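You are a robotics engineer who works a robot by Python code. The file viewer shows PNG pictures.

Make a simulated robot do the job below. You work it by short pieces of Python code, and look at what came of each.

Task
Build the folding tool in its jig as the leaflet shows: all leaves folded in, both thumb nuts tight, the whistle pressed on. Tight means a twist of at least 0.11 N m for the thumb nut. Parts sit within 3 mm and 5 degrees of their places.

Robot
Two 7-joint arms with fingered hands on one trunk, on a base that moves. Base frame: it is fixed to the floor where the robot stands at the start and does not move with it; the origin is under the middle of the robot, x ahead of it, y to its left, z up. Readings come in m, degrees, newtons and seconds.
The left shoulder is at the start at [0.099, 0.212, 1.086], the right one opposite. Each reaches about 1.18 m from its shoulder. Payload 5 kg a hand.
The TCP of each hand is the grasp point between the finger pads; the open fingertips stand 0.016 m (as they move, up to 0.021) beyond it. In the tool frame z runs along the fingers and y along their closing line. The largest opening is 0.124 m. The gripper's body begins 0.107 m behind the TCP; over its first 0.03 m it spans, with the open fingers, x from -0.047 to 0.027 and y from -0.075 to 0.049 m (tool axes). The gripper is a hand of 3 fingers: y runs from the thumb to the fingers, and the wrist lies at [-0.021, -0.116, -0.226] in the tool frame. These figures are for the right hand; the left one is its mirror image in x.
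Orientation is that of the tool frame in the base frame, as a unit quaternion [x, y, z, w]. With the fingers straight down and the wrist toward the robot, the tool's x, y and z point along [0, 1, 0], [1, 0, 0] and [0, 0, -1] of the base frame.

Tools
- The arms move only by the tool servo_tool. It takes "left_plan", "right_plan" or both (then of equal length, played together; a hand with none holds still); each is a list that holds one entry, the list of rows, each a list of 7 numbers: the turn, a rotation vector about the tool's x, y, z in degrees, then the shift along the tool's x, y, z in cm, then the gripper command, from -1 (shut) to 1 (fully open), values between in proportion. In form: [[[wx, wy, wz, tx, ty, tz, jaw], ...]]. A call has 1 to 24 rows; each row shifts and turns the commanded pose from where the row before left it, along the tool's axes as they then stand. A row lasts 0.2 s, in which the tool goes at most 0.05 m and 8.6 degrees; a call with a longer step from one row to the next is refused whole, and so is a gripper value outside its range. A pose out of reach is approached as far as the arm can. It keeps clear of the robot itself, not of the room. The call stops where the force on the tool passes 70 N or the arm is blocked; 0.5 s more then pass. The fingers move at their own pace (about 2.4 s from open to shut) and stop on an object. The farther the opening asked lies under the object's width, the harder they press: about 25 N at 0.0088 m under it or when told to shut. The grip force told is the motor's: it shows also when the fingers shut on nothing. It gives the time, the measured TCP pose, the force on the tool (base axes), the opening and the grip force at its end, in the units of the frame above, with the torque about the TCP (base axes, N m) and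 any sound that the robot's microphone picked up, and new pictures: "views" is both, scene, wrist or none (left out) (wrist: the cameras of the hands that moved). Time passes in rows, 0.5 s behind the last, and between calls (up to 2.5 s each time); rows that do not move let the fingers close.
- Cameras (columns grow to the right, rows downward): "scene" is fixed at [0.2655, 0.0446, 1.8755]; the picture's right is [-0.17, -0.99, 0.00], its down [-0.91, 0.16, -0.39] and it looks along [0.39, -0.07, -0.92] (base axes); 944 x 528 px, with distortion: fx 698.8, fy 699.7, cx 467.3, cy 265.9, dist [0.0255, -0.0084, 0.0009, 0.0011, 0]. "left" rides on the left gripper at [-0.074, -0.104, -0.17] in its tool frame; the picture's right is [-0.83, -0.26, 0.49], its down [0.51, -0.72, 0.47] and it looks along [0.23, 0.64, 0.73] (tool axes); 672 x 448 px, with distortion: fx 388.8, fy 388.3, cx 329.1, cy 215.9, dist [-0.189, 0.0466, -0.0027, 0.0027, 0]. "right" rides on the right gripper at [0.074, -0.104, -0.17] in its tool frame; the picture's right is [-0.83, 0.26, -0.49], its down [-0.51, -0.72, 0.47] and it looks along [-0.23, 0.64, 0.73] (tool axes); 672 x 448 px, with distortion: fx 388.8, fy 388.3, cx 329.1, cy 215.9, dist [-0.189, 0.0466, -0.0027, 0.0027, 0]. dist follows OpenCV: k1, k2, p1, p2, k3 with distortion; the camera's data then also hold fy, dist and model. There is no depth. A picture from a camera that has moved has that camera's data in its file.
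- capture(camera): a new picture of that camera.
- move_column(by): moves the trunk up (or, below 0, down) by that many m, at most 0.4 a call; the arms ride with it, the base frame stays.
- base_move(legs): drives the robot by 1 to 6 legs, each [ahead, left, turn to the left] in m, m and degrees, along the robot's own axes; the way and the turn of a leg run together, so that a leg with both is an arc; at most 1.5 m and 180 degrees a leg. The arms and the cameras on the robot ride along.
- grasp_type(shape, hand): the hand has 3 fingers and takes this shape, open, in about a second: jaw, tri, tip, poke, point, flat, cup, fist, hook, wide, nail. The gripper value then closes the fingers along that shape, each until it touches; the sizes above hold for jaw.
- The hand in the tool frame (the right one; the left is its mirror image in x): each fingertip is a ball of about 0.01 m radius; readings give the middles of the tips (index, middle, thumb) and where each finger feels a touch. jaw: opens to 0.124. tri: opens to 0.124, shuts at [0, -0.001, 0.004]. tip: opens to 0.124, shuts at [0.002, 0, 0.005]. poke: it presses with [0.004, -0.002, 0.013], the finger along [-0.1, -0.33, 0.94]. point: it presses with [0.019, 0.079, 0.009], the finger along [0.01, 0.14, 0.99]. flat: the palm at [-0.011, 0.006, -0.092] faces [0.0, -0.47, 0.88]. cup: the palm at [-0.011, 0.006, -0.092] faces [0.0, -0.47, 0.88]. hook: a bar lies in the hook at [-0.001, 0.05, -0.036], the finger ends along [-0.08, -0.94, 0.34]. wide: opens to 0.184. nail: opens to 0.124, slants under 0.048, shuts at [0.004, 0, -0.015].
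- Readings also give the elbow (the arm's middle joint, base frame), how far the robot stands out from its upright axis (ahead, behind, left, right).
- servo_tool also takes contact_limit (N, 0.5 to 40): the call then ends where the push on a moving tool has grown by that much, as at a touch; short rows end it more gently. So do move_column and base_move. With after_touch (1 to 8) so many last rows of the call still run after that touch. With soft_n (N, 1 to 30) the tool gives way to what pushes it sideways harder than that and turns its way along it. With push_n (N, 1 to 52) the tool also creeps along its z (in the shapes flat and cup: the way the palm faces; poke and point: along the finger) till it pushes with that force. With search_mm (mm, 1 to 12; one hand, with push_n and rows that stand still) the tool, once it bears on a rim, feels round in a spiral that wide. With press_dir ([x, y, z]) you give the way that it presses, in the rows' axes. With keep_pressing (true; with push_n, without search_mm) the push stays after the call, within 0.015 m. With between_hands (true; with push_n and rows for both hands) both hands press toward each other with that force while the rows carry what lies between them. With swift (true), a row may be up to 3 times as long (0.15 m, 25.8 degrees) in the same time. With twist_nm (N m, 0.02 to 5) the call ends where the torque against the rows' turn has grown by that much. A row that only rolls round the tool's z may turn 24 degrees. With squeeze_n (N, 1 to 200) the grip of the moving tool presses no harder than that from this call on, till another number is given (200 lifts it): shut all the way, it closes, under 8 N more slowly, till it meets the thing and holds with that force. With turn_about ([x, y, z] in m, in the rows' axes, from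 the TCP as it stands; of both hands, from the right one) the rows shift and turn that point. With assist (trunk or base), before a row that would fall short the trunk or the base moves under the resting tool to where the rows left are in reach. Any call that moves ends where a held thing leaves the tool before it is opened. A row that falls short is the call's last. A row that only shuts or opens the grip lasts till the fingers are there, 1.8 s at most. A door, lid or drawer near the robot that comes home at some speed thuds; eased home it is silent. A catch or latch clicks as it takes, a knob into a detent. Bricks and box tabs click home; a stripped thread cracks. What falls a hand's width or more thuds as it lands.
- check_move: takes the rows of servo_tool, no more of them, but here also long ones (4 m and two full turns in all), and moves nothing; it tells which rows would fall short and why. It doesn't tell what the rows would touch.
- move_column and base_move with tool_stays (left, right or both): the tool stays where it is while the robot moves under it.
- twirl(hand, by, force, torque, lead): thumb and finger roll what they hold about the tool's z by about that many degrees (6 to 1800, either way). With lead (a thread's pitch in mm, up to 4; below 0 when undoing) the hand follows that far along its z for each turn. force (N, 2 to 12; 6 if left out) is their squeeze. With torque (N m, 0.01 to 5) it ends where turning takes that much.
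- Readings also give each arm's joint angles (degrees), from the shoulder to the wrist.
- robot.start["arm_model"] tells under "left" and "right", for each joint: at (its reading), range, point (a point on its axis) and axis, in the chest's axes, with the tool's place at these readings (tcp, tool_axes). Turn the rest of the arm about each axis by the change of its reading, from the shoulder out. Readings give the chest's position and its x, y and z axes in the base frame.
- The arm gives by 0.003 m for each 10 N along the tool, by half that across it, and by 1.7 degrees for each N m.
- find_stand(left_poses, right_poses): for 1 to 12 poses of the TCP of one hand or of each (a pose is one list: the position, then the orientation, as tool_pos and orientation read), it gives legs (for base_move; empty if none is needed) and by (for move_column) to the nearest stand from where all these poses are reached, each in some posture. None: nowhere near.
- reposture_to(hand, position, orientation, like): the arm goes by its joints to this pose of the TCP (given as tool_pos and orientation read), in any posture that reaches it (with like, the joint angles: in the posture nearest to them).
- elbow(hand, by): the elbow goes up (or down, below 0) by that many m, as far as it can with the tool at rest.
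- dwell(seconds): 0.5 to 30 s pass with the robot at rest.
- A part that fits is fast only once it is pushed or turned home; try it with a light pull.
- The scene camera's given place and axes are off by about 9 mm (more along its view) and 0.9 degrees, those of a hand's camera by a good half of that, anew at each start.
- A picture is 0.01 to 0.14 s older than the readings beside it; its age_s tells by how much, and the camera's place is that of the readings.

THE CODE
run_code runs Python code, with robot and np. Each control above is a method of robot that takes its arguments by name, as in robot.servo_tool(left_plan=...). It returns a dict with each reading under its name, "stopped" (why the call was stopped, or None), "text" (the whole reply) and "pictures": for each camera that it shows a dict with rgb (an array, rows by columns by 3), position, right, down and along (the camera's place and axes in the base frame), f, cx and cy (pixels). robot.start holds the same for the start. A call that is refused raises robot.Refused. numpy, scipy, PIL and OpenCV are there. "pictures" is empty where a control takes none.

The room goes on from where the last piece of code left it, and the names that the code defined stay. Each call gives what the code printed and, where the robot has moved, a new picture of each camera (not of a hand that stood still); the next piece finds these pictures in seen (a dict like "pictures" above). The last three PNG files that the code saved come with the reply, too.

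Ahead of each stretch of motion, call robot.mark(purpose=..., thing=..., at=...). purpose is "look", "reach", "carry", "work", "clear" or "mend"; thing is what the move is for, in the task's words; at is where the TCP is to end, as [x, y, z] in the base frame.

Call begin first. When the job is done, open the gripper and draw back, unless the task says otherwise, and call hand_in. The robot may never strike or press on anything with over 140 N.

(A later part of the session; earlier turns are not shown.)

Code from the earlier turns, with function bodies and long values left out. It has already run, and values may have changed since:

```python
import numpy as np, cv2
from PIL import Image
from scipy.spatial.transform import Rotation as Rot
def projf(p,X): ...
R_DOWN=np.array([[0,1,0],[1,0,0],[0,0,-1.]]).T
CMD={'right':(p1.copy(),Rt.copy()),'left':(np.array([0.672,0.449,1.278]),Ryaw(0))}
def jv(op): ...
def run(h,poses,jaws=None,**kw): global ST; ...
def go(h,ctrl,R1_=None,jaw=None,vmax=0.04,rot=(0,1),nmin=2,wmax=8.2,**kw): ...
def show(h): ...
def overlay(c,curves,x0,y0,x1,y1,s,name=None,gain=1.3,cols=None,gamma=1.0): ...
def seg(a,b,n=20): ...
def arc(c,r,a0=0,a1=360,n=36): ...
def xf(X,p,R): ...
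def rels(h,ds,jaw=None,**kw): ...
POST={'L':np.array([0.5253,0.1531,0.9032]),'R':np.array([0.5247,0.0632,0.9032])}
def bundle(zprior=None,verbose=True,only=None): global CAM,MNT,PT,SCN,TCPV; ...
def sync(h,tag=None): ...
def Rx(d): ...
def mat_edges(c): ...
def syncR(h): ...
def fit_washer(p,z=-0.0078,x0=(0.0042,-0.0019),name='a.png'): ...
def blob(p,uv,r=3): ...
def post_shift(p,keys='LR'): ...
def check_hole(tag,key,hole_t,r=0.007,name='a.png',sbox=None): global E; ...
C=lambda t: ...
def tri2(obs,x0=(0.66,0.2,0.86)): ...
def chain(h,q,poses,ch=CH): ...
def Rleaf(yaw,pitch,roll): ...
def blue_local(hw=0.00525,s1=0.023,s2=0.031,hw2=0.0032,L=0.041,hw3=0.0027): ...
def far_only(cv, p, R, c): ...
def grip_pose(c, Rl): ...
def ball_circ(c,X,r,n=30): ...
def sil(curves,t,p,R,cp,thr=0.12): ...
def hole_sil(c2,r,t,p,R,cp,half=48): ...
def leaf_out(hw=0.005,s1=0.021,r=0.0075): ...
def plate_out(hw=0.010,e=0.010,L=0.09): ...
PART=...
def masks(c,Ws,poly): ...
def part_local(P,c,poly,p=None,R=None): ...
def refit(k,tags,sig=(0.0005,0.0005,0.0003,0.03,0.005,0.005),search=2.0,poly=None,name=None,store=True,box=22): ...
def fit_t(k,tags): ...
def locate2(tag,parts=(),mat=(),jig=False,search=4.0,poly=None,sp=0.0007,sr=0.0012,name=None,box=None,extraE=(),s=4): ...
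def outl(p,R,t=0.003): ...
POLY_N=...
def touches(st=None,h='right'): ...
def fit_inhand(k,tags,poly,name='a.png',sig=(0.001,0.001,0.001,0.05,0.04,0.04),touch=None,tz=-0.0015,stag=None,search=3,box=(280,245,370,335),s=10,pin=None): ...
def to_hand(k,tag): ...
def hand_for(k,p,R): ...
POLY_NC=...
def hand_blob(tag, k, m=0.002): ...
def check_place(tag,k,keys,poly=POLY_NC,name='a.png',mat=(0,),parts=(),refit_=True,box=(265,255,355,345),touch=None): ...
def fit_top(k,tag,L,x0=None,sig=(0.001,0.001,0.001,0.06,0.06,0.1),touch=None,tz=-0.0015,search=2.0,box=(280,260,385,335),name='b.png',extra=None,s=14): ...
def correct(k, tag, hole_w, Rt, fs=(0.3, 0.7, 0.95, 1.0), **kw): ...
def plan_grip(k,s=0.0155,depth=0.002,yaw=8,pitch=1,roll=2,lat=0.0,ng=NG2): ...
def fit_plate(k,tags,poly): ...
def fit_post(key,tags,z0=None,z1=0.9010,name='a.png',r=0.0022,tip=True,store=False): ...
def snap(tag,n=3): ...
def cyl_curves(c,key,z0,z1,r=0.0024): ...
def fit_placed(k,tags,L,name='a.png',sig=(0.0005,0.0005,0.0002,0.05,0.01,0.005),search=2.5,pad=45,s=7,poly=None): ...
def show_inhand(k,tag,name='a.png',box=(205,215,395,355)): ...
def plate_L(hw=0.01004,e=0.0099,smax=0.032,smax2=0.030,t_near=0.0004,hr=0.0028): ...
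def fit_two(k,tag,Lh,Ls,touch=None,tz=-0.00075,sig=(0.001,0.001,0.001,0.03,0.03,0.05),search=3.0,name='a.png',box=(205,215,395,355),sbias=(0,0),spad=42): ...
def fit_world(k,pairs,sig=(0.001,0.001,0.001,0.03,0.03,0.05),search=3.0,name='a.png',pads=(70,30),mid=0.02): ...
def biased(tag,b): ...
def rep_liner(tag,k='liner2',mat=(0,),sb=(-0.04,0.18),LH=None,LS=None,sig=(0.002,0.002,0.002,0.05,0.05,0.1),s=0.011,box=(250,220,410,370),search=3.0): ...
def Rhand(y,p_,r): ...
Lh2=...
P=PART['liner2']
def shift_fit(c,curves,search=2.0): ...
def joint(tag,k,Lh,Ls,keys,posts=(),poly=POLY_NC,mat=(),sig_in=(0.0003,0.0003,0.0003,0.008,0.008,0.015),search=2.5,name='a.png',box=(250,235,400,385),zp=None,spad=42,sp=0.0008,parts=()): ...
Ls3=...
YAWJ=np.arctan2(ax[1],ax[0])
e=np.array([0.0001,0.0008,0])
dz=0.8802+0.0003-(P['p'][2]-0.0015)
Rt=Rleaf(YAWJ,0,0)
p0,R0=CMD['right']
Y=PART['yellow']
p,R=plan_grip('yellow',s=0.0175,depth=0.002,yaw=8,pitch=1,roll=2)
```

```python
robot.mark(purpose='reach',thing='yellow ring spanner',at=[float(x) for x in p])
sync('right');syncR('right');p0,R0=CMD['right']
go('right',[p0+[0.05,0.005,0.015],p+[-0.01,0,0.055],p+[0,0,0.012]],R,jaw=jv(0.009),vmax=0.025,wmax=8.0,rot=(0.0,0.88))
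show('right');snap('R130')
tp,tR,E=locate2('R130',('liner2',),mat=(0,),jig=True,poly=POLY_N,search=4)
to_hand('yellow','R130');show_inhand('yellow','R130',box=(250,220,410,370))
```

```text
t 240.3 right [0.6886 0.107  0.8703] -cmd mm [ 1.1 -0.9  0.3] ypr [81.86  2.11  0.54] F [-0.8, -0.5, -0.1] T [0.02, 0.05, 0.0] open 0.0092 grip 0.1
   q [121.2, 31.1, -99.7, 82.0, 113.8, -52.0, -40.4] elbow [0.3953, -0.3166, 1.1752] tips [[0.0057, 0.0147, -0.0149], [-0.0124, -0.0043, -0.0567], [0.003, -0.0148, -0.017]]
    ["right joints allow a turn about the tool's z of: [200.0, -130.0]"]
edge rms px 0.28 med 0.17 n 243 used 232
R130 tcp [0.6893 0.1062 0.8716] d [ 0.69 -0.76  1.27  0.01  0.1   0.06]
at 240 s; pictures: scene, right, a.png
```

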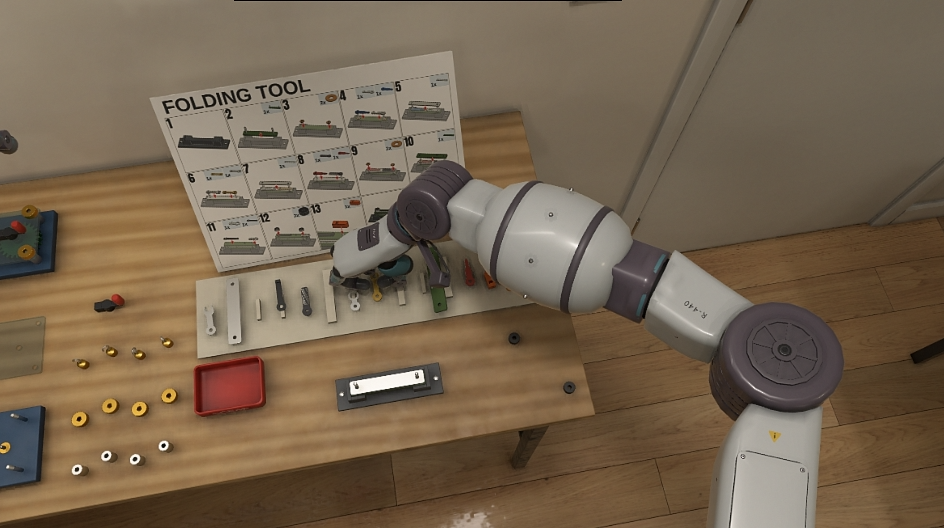

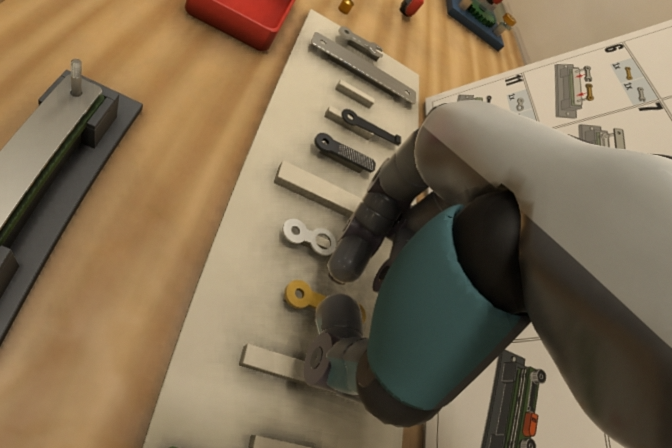

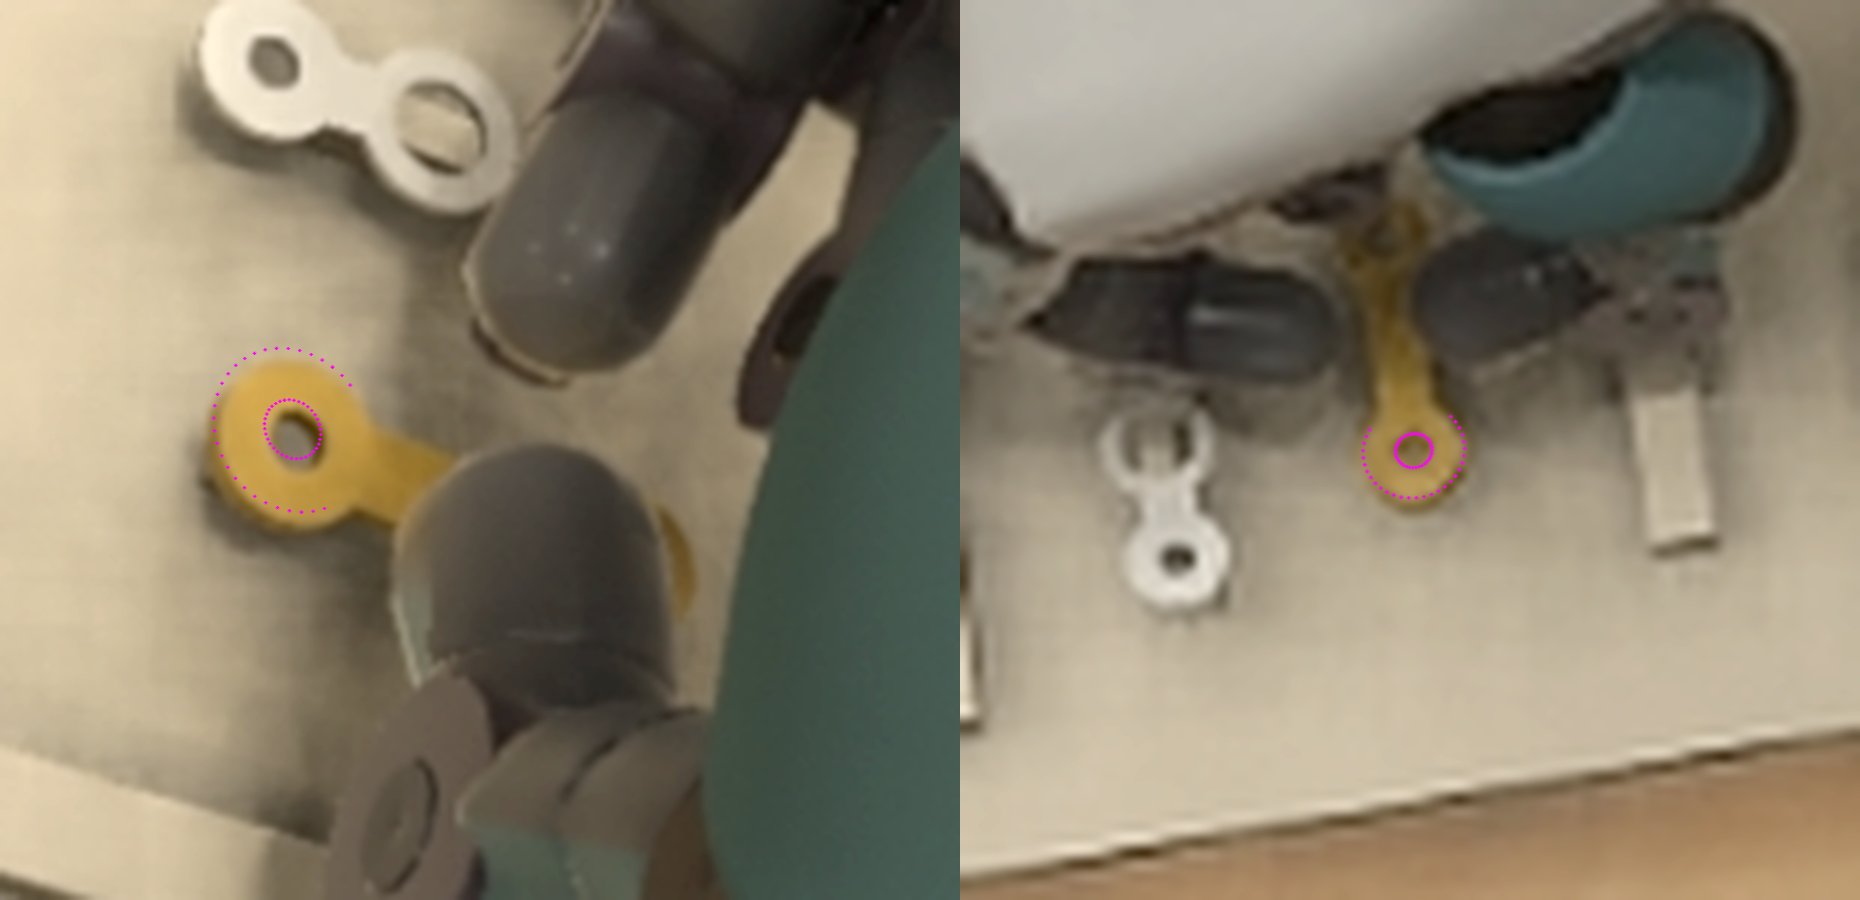

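```python
Y['out']=leaf_out(0.004,0.028)
tp,tR,E=locate2('R130',('yellow','ring','file','liner1'),mat=(0,),jig=True,poly=POLY_NC,search=4,sp=0.0012,name='b.png',box=(230,10,430,340),s=4)
to_hand('yellow','R130');show_inhand('yellow','R130',box=(250,220,410,370))
p,R=plan_grip('yellow',s=0.0175,depth=0.002,yaw=8,pitch=1,roll=2);print(p-tp)
```

```text
edge rms px 0.31 med 0.26 n 445 used 421
R130 tcp [0.6891 0.1068 0.8713] d [ 0.55 -0.16  0.98 -0.03  0.11  0.16]
[-0.0016  0.0011 -0.0133]
at 240 s; pictures: b.png, a.png
```

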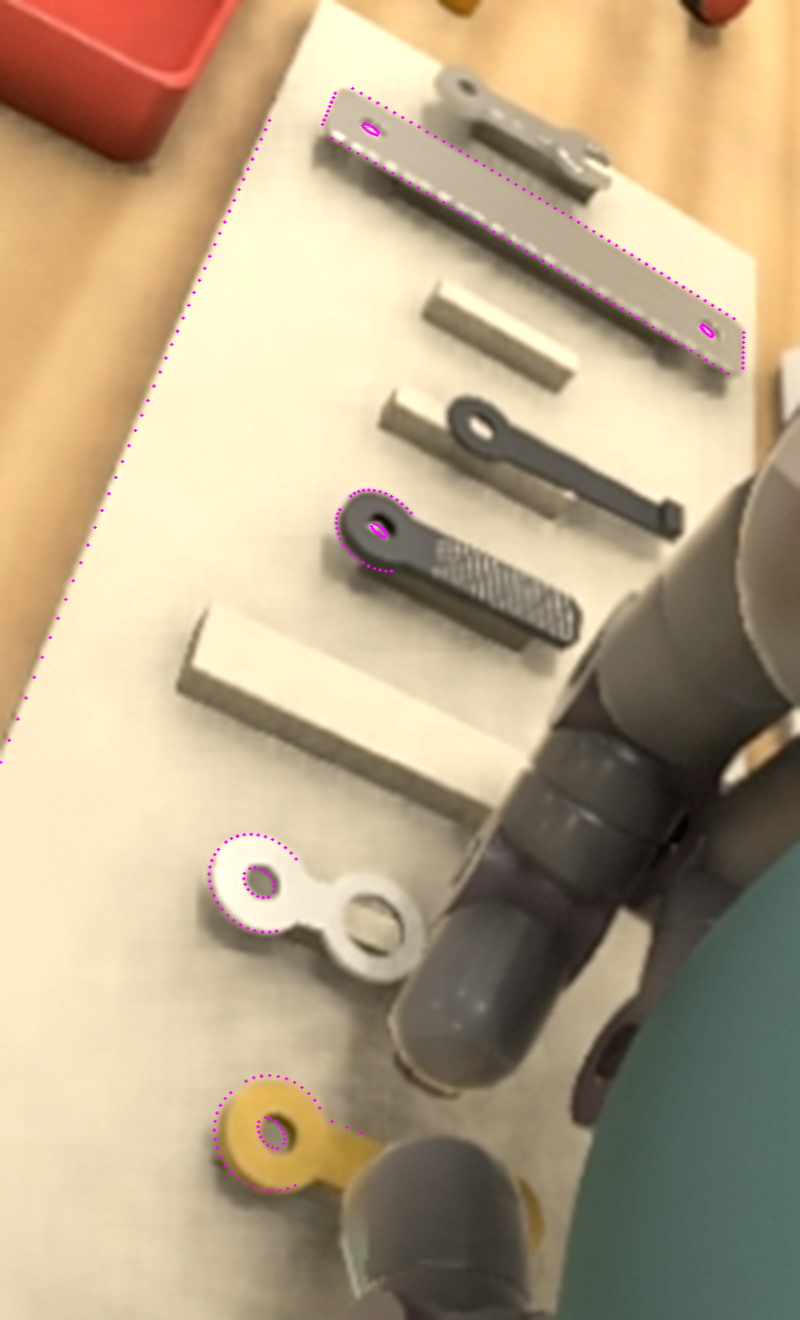

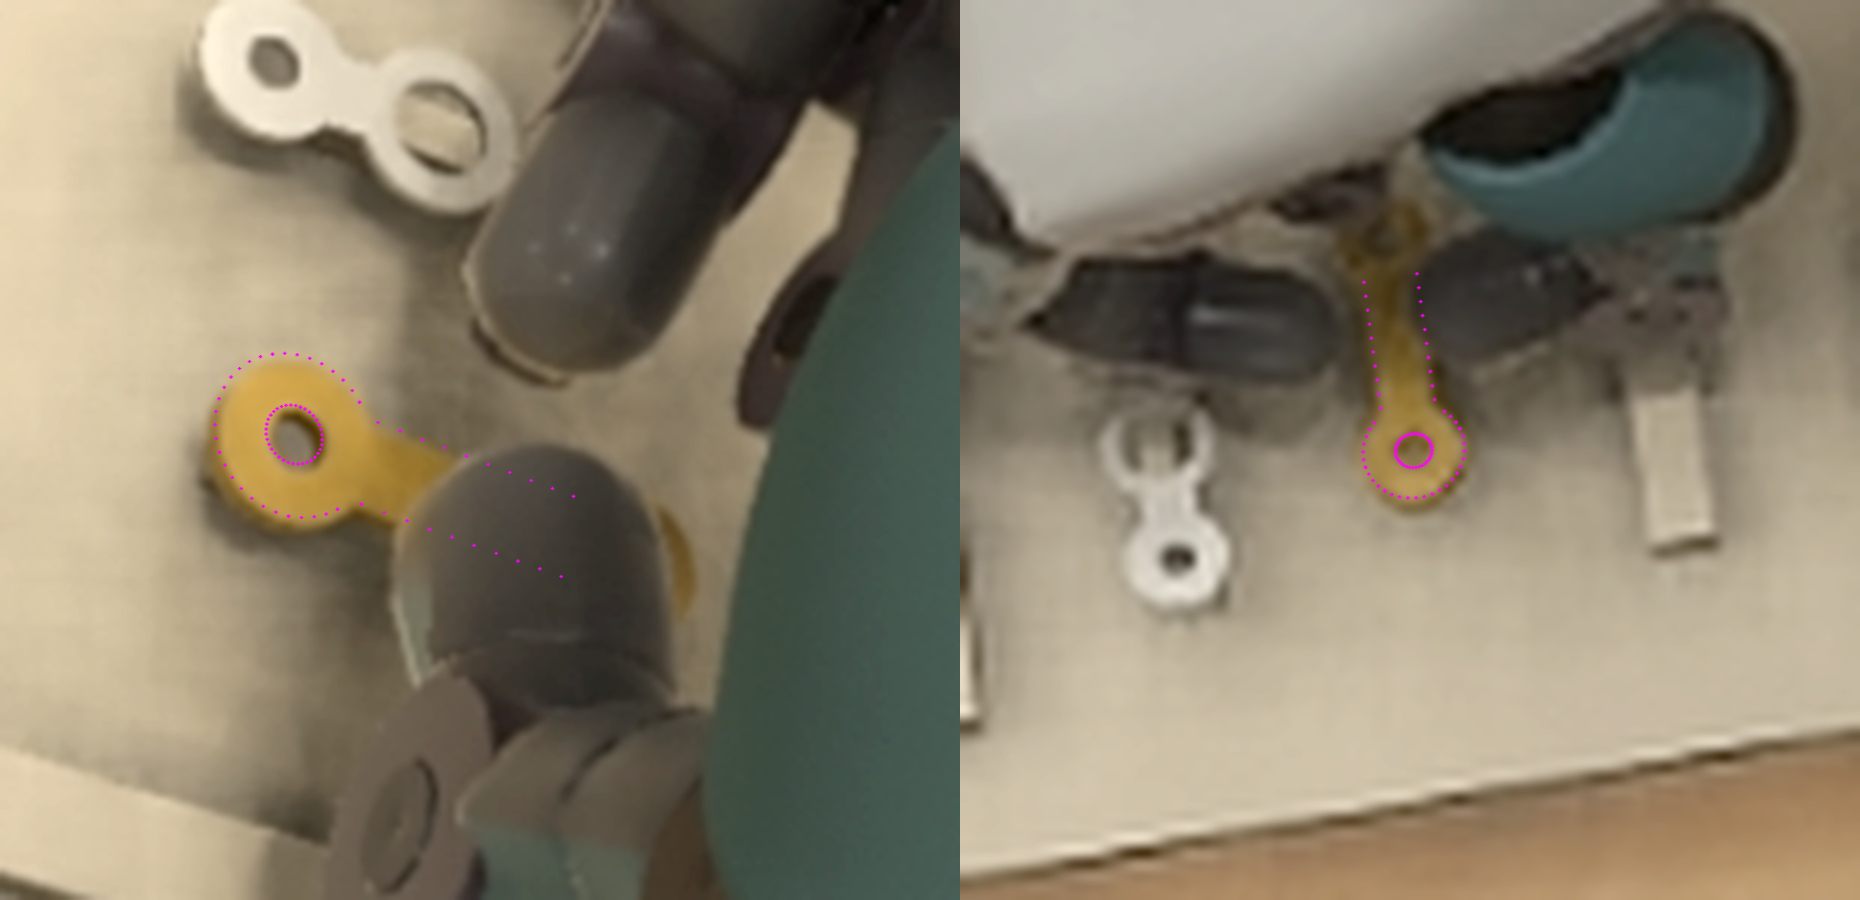

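```python
tp,tR,E=locate2('R130',('ring','file','liner1'),mat=(0,),jig=True,poly=POLY_NC,search=4,sp=0.0012)
Ly=part_local(Y,CAM['R130'],POLY_NC)
Lys=[arc([0,0,-0.001],0.0075,45,315,24),seg([0.009,-0.004,-0.001],[0.028,-0.004,-0.001],10),seg([0.028,0.004,-0.001],[0.009,0.004,-0.001],10),arc([0.036,0,-0.001],0.007,-130,130,20)]
fit_world('yellow',[('R130',Ly),(biased('SR114',(-0.04,0.18)),Lys)],sig=(0.001,0.001,0.0002,0.03,0.003,0.003),search=2.5,pads=(50,20),mid=0.015)
p,R=plan_grip('yellow',s=0.0175,depth=0.002,yaw=8,pitch=1,roll=2);print(p-tp)
sync('right','R130')
go('right',[p+[0,0,0.006],p],R,vmax=0.004,nmin=4,contact_limit=3)
show('right');print(touches());snap('R131')
tp,tR,E=locate2('R131',('yellow','ring','file','liner1'),mat=(0,),jig=True,poly=POLY_NC,search=4,sp=0.0012)
to_hand('yellow','R131');show_inhand('yellow','R131',box=(250,220,410,370),name='b.png')
print('edges',[np.round((Y['tp']+Y['tR']@[0.015,l,0])*1000,1) for l in (0.004,-0.004)])
```

```text
edge rms px 0.29 med 0.22 n 396 used 377
R130 tcp [0.6892 0.1064 0.8716] d [ 0.64 -0.56  1.27 -0.05  0.13  0.13]
edge rms px 0.23 med 0.20 n 113 used 88
yellow [0.6707 0.1067 0.8663] ypr [1.51 0.03 0.01]
[-0.0011  0.0014 -0.0139]
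t 241.8 right [0.6873 0.1077 0.8569] -cmd mm [-0.9 -0.2 -0.8] ypr [83.36  2.11  0.68] F [-0.1, -0.3, 1.1] T [0.06, 0.05, 0.0] open 0.0092 grip 0.0
   q [119.7, 30.9, -99.2, 81.5, 113.7, -52.2, -42.5] elbow [0.3914, -0.3154, 1.1623] tips [[0.0057, 0.0147, -0.0149], [-0.0124, -0.0043, -0.0567], [0.003, -0.0148, -0.017]]
    ['right_touch: [[0.0018, 0.0363, -0.0146], -, -]', "right joints allow a turn about the tool's z of: [200.0, -130.0]"]
[array([ 0.0018,  0.0363, -0.0146]), None, None]
edge rms px 0.27 med 0.21 n 434 used 405
R131 tcp [0.6869 0.1068 0.8578] d [-0.44 -0.86  0.87  0.02  0.04  0.13]
edges [array([ 1.9,  3.7, -8.6]), array([ 0.8, -4.2, -8.3])]
at 242 s; pictures: scene, right, a.png, b.png
```

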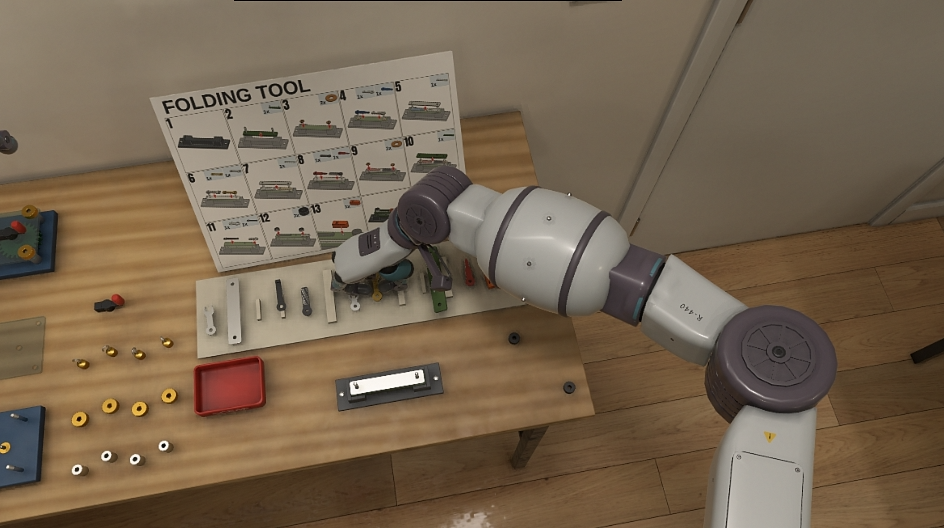

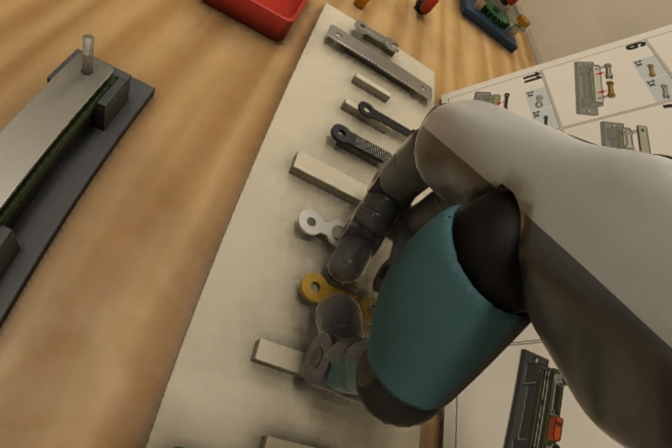

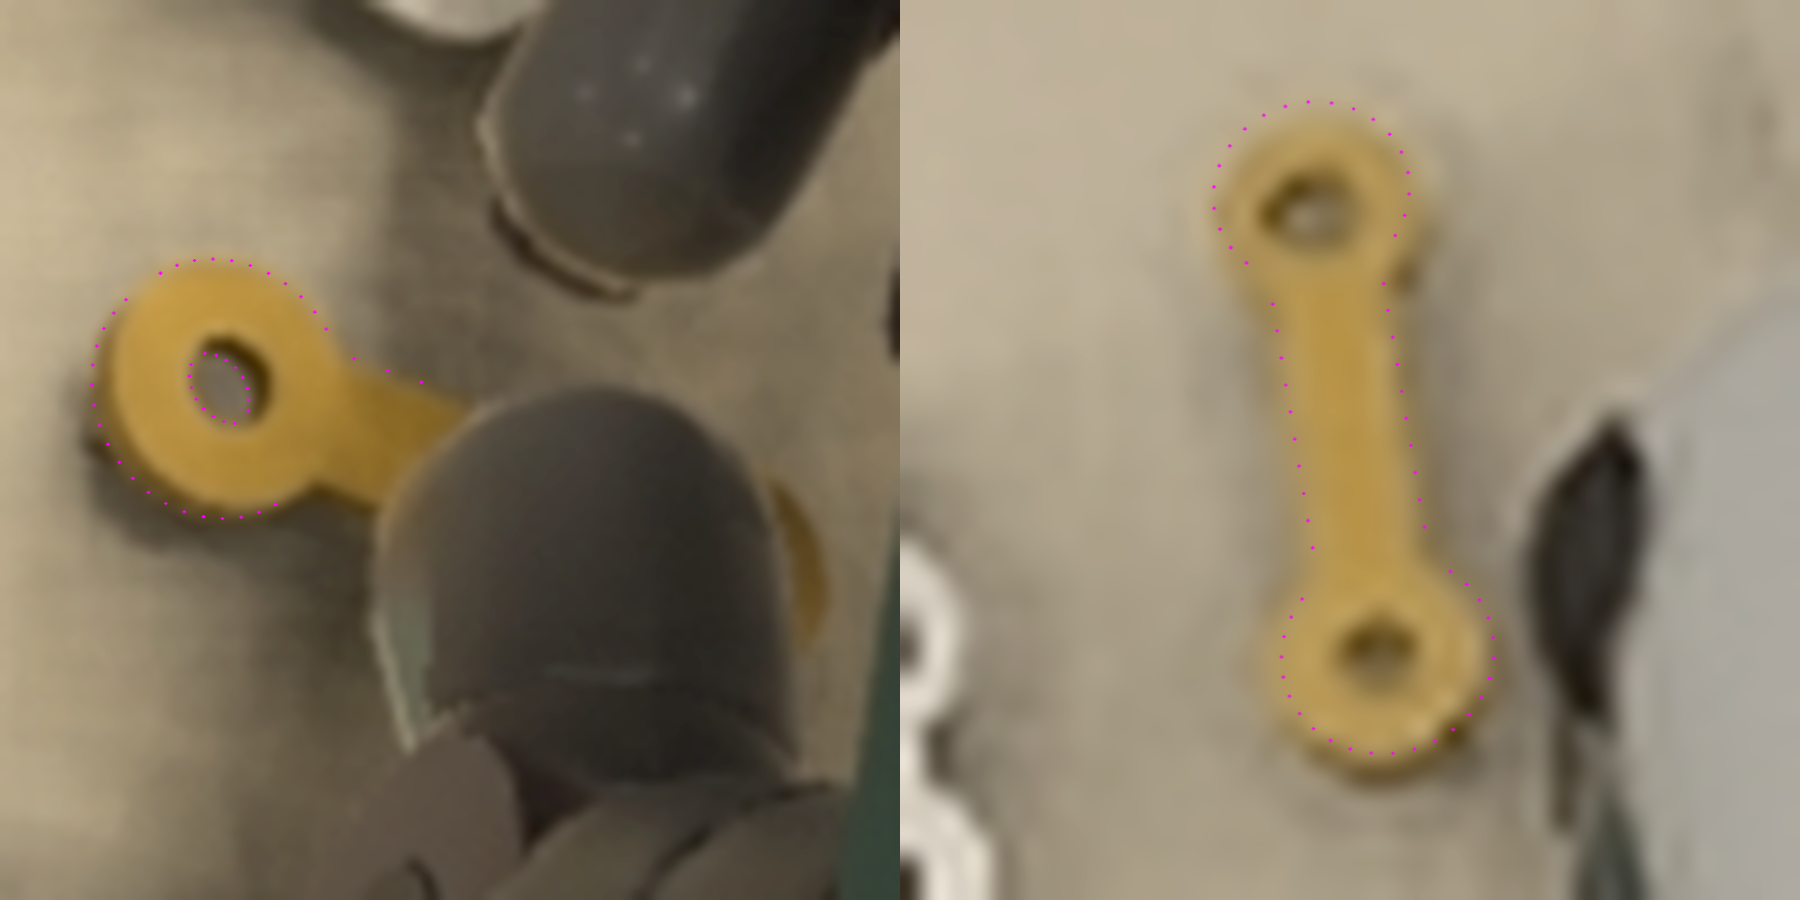

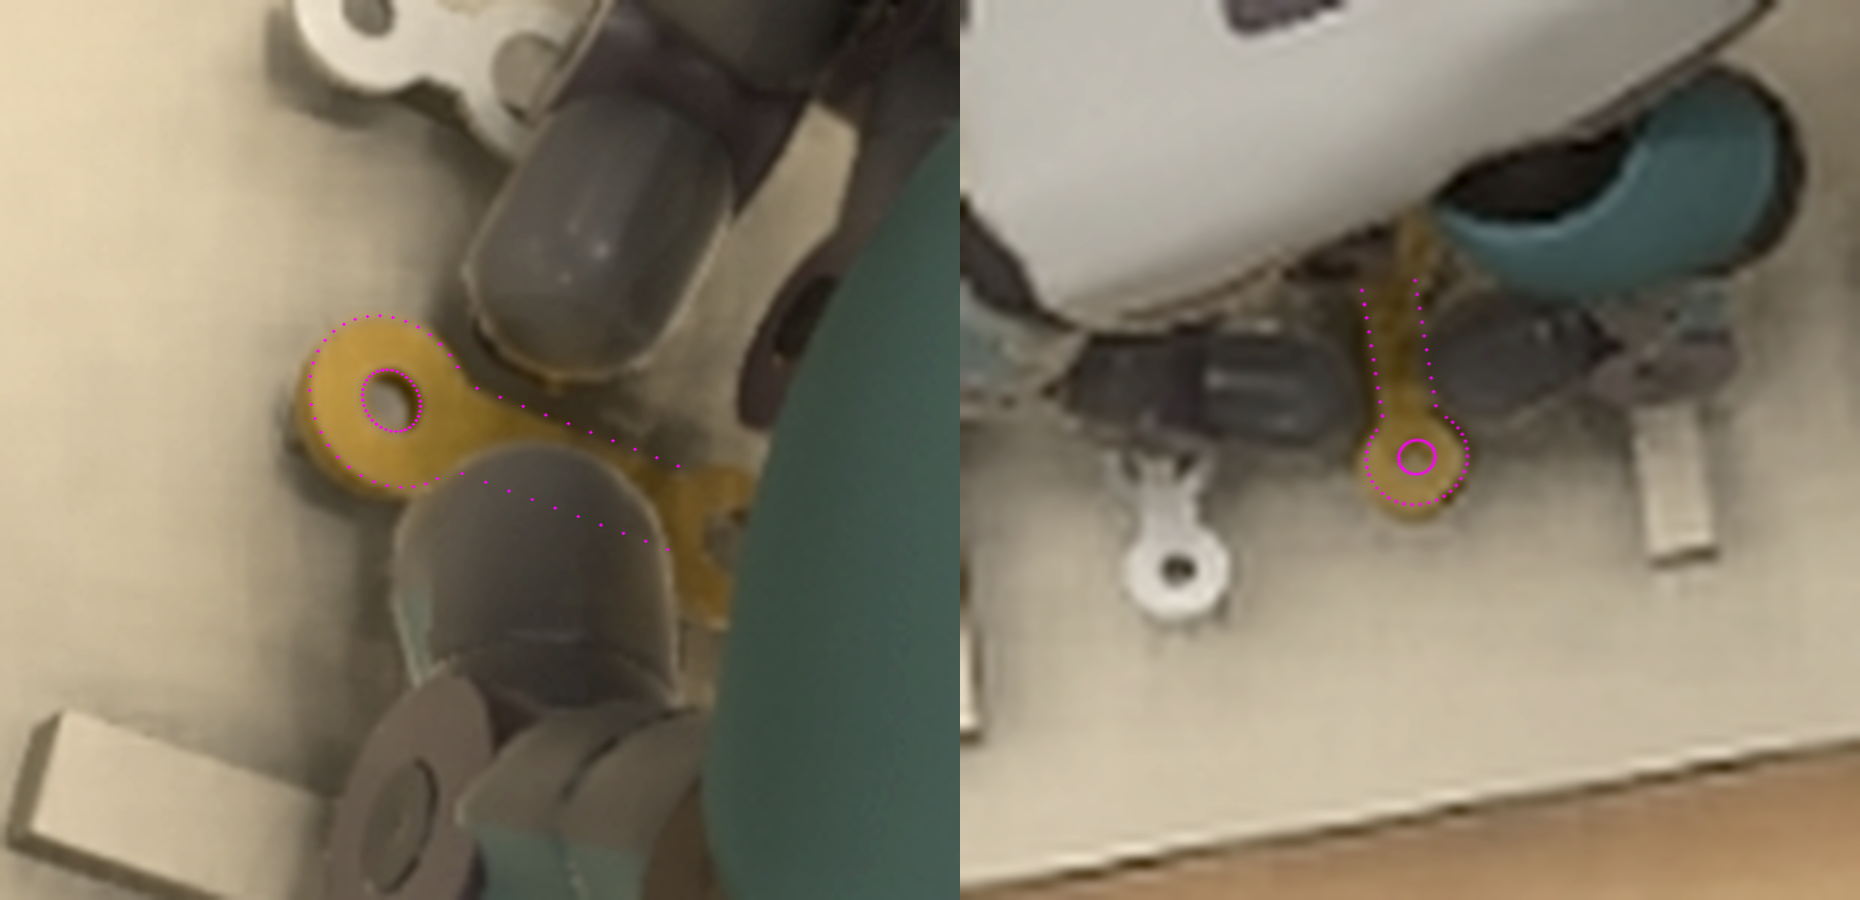

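```python
c0,c1=CAM['R130'],CAM['R131'];G=PART['ring'];print(G['p'])
def ringcv(z=0.0,tilt=0): 
    return [xf(arc([0,0,0],0.0075),G['p'],G['R']),xf(arc([0,0,0],0.0027),G['p'],G['R']),xf(arc([0.018,0,z],0.008),G['p'],G['R']),xf(arc([0.018,0,z],0.005),G['p'],G['R'])]
ims=[]
for c in (c0,c1):
    u,v=np.round(projf(c,G['p']+[0.009,0,0])[0]).astype(int);ims.append(overlay(c,ringcv(),u-36,v-30,u+36,v+30,13,gain=1.2,gamma=0.9,cols=[(255,0,255)]*4))
Image.fromarray(np.hstack(ims)).save('a.png')
ims=[]
for t in ('SR114','SR130','SR131'):
    c=CAM[t];u,v=np.round(projf(c,G['p']+[0.009,0,0])[0]).astype(int);ims.append(overlay(c,ringcv(),u-15,v-15,u+15,v+15,21,gain=1.1,gamma=0.9,cols=[(255,0,255)]*4))
Image.fromarray(np.hstack(ims)).save('b.png')
print(TCPV['R131'][0]+TCPV['R131'][1]@touches()[0])
```

```text
[0.6603 0.1436 0.8642]
[0.6894 0.1436 0.8711]
at 242 s; pictures: a.png, b.png
```

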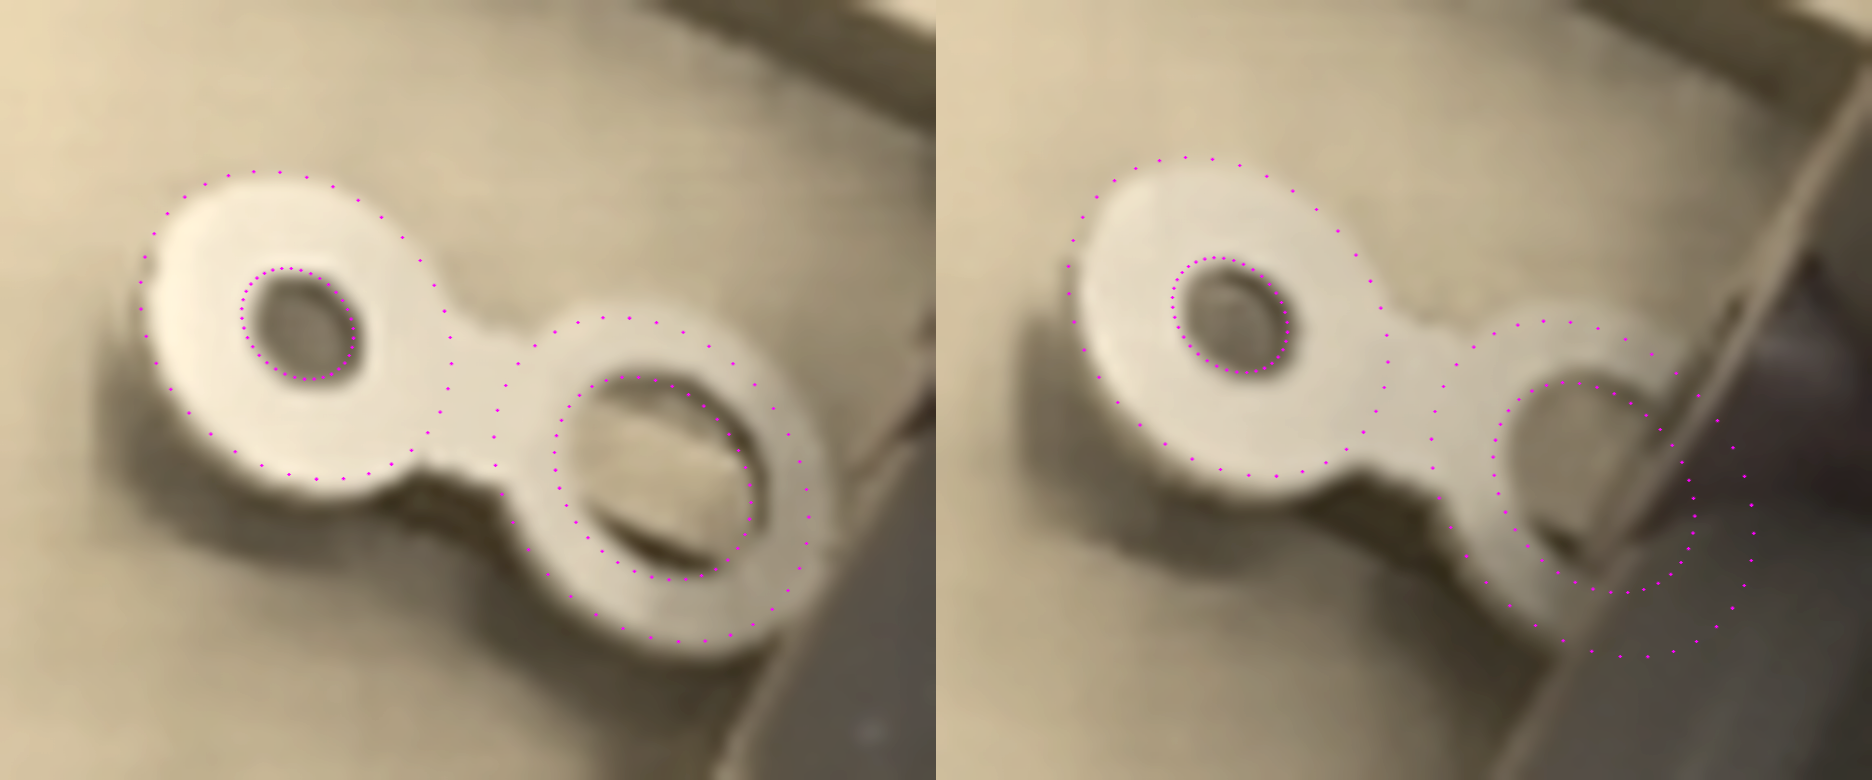

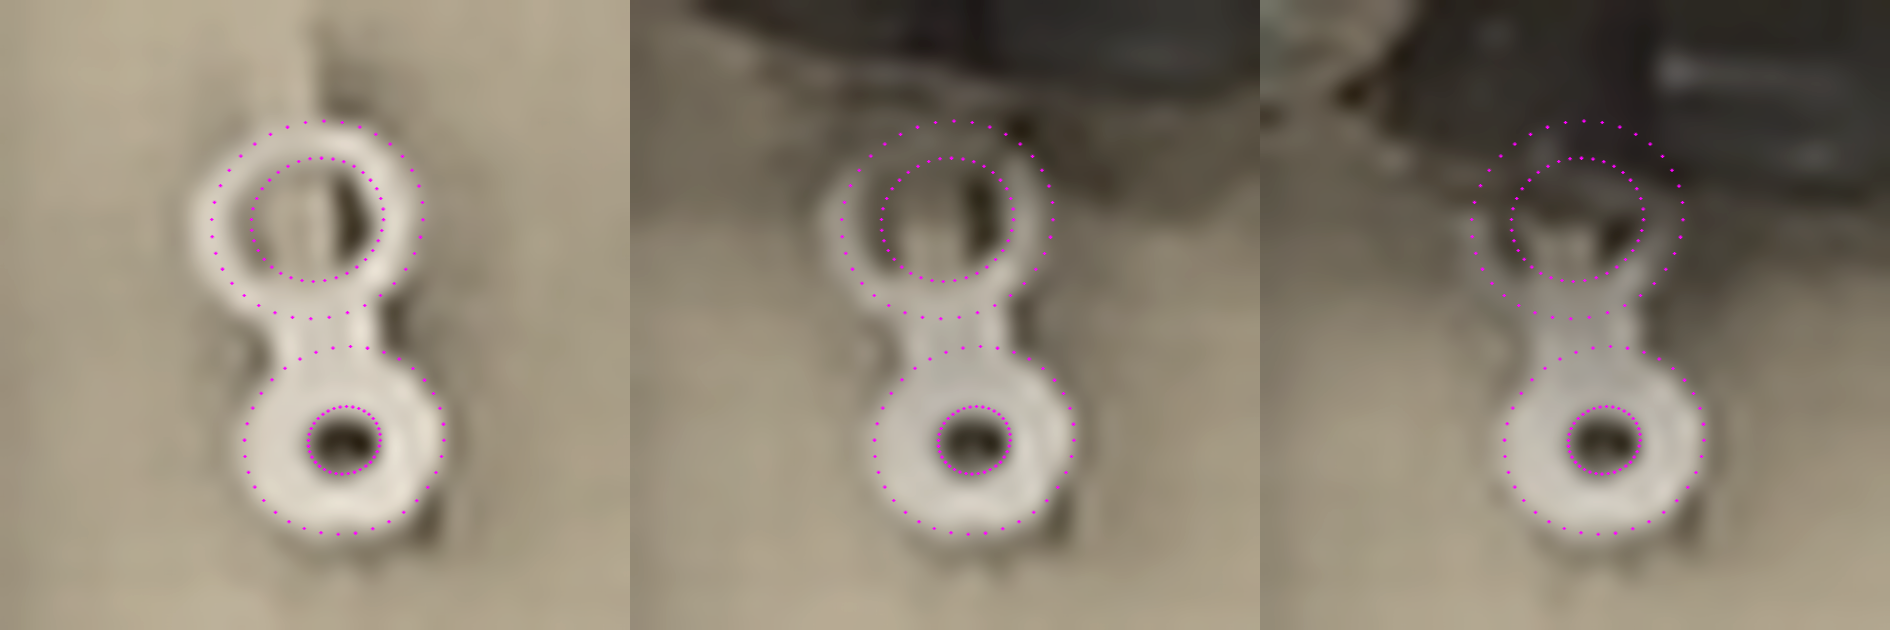

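```python
CMD['right']=tuple(x.copy() for x in TCPV['R131'])
p0,R0=CMD['right'];c=np.array([0.002,0.002,-0.007]);cw=p0+R0@c
poses=[(p0,R0)]
for f in (0.4,0.85,1,1):
    Rf=R0@Rx(-3*f);poses.append((cw-Rf@c,Rf))
run('right',poses)
show('right');print(touches());snap('R132')
tp,tR,E=locate2('R132',('yellow','ring','file','liner1'),mat=(0,),jig=True,poly=POLY_NC,search=4,sp=0.0012)
to_hand('yellow','R132')
print('edges',[np.round((Y['tp']+Y['tR']@[0.015,l,0])*1000,1) for l in (0.004,-0.004)])
```

```text
t 242.8 right [0.6856 0.108  0.8561] -cmd mm [-1.3  0.8 -1.6] ypr [83.46 -0.63  1.07] F [-0.5, -0.4, 0.7] T [-0.02, 0.03, -0.01] open 0.0092 grip 0.1
   q [118.1, 31.9, -97.5, 81.6, 115.1, -51.3, -44.4] elbow [0.3906, -0.3245, 1.151] tips [[0.0057, 0.0147, -0.0149], [-0.0124, -0.0043, -0.0567], [0.003, -0.0148, -0.017]]
    ["right joints allow a turn about the tool's z of: [200.0, -130.0]"]
[None, None, None]
edge rms px 0.27 med 0.22 n 417 used 395
R132 tcp [0.6869 0.1073 0.8565] d [ 1.3  -0.73  0.38 -0.01  0.    0.05]
edges [array([ 1.9,  3.7, -9.7]), array([ 0.8, -4.2, -9.8])]
at 243 s; pictures: scene
```

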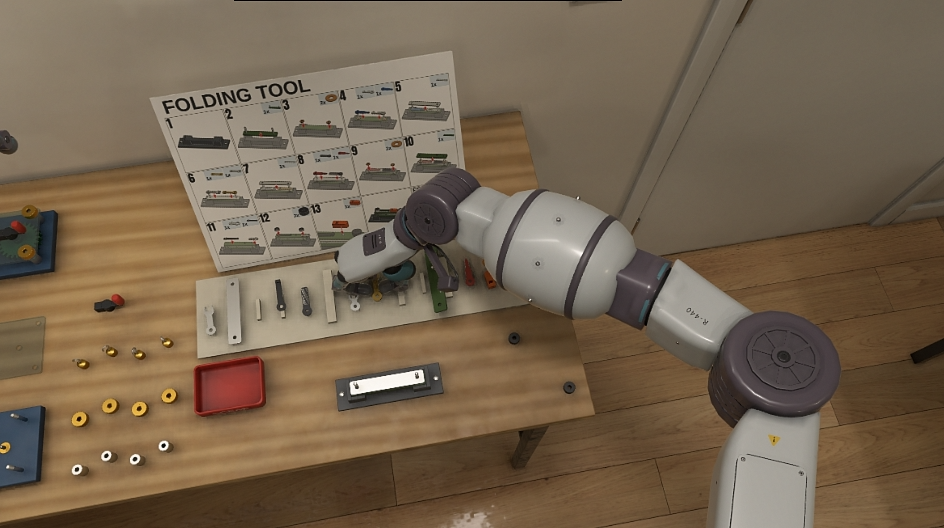

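```python
CMD['right']=tuple(x.copy() for x in TCPV['R132'])
rels('right',[[0,0,0.0003]]*4,jaw=-1,squeeze_n=5)
show('right');print(touches());snap('R133')
tp,tR,E=locate2('R133',('ring','file','liner1'),mat=(0,),jig=True,poly=POLY_NC,search=4,sp=0.0012)
to_hand('yellow','R133');show_inhand('yellow','R133',box=(250,220,410,370),name='b.png')
```

```text
t 244.4 right [0.6862 0.1078 0.8565] -cmd mm [-0.7  0.5 -0.3] ypr [83.46 -0.63  0.95] F [0.4, 1.3, 0.7] T [0.04, 0.01, 0.01] open 0.0016 grip 5.1
   q [118.2, 31.9, -97.5, 81.6, 115.1, -51.4, -44.3] elbow [0.3906, -0.3245, 1.151] tips [[0.0061, 0.0111, -0.0145], [-0.013, -0.0037, -0.0668], [0.0034, -0.0122, -0.0168]]
    ['left_mean force: [-0.02, 0.09, 0.04]', 'right_mean force: [-0.31, 0.26, 1.31]', 'right_touch: [[0.0021, 0.0039, -0.0067], -, [0.0037, -0.0038, -0.0101]]', "right joints allow a turn about the tool's z of: [200.0, -130.0]"]
[array([ 0.0021,  0.0039, -0.0067]), None, array([ 0.0037, -0.0038, -0.0101])]
edge rms px 0.28 med 0.20 n 375 used 363
R133 tcp [0.6868 0.1072 0.8582] d [ 0.61 -0.59  1.69 -0.03  0.08  0.06]
at 244 s; pictures: scene, right, b.png
```

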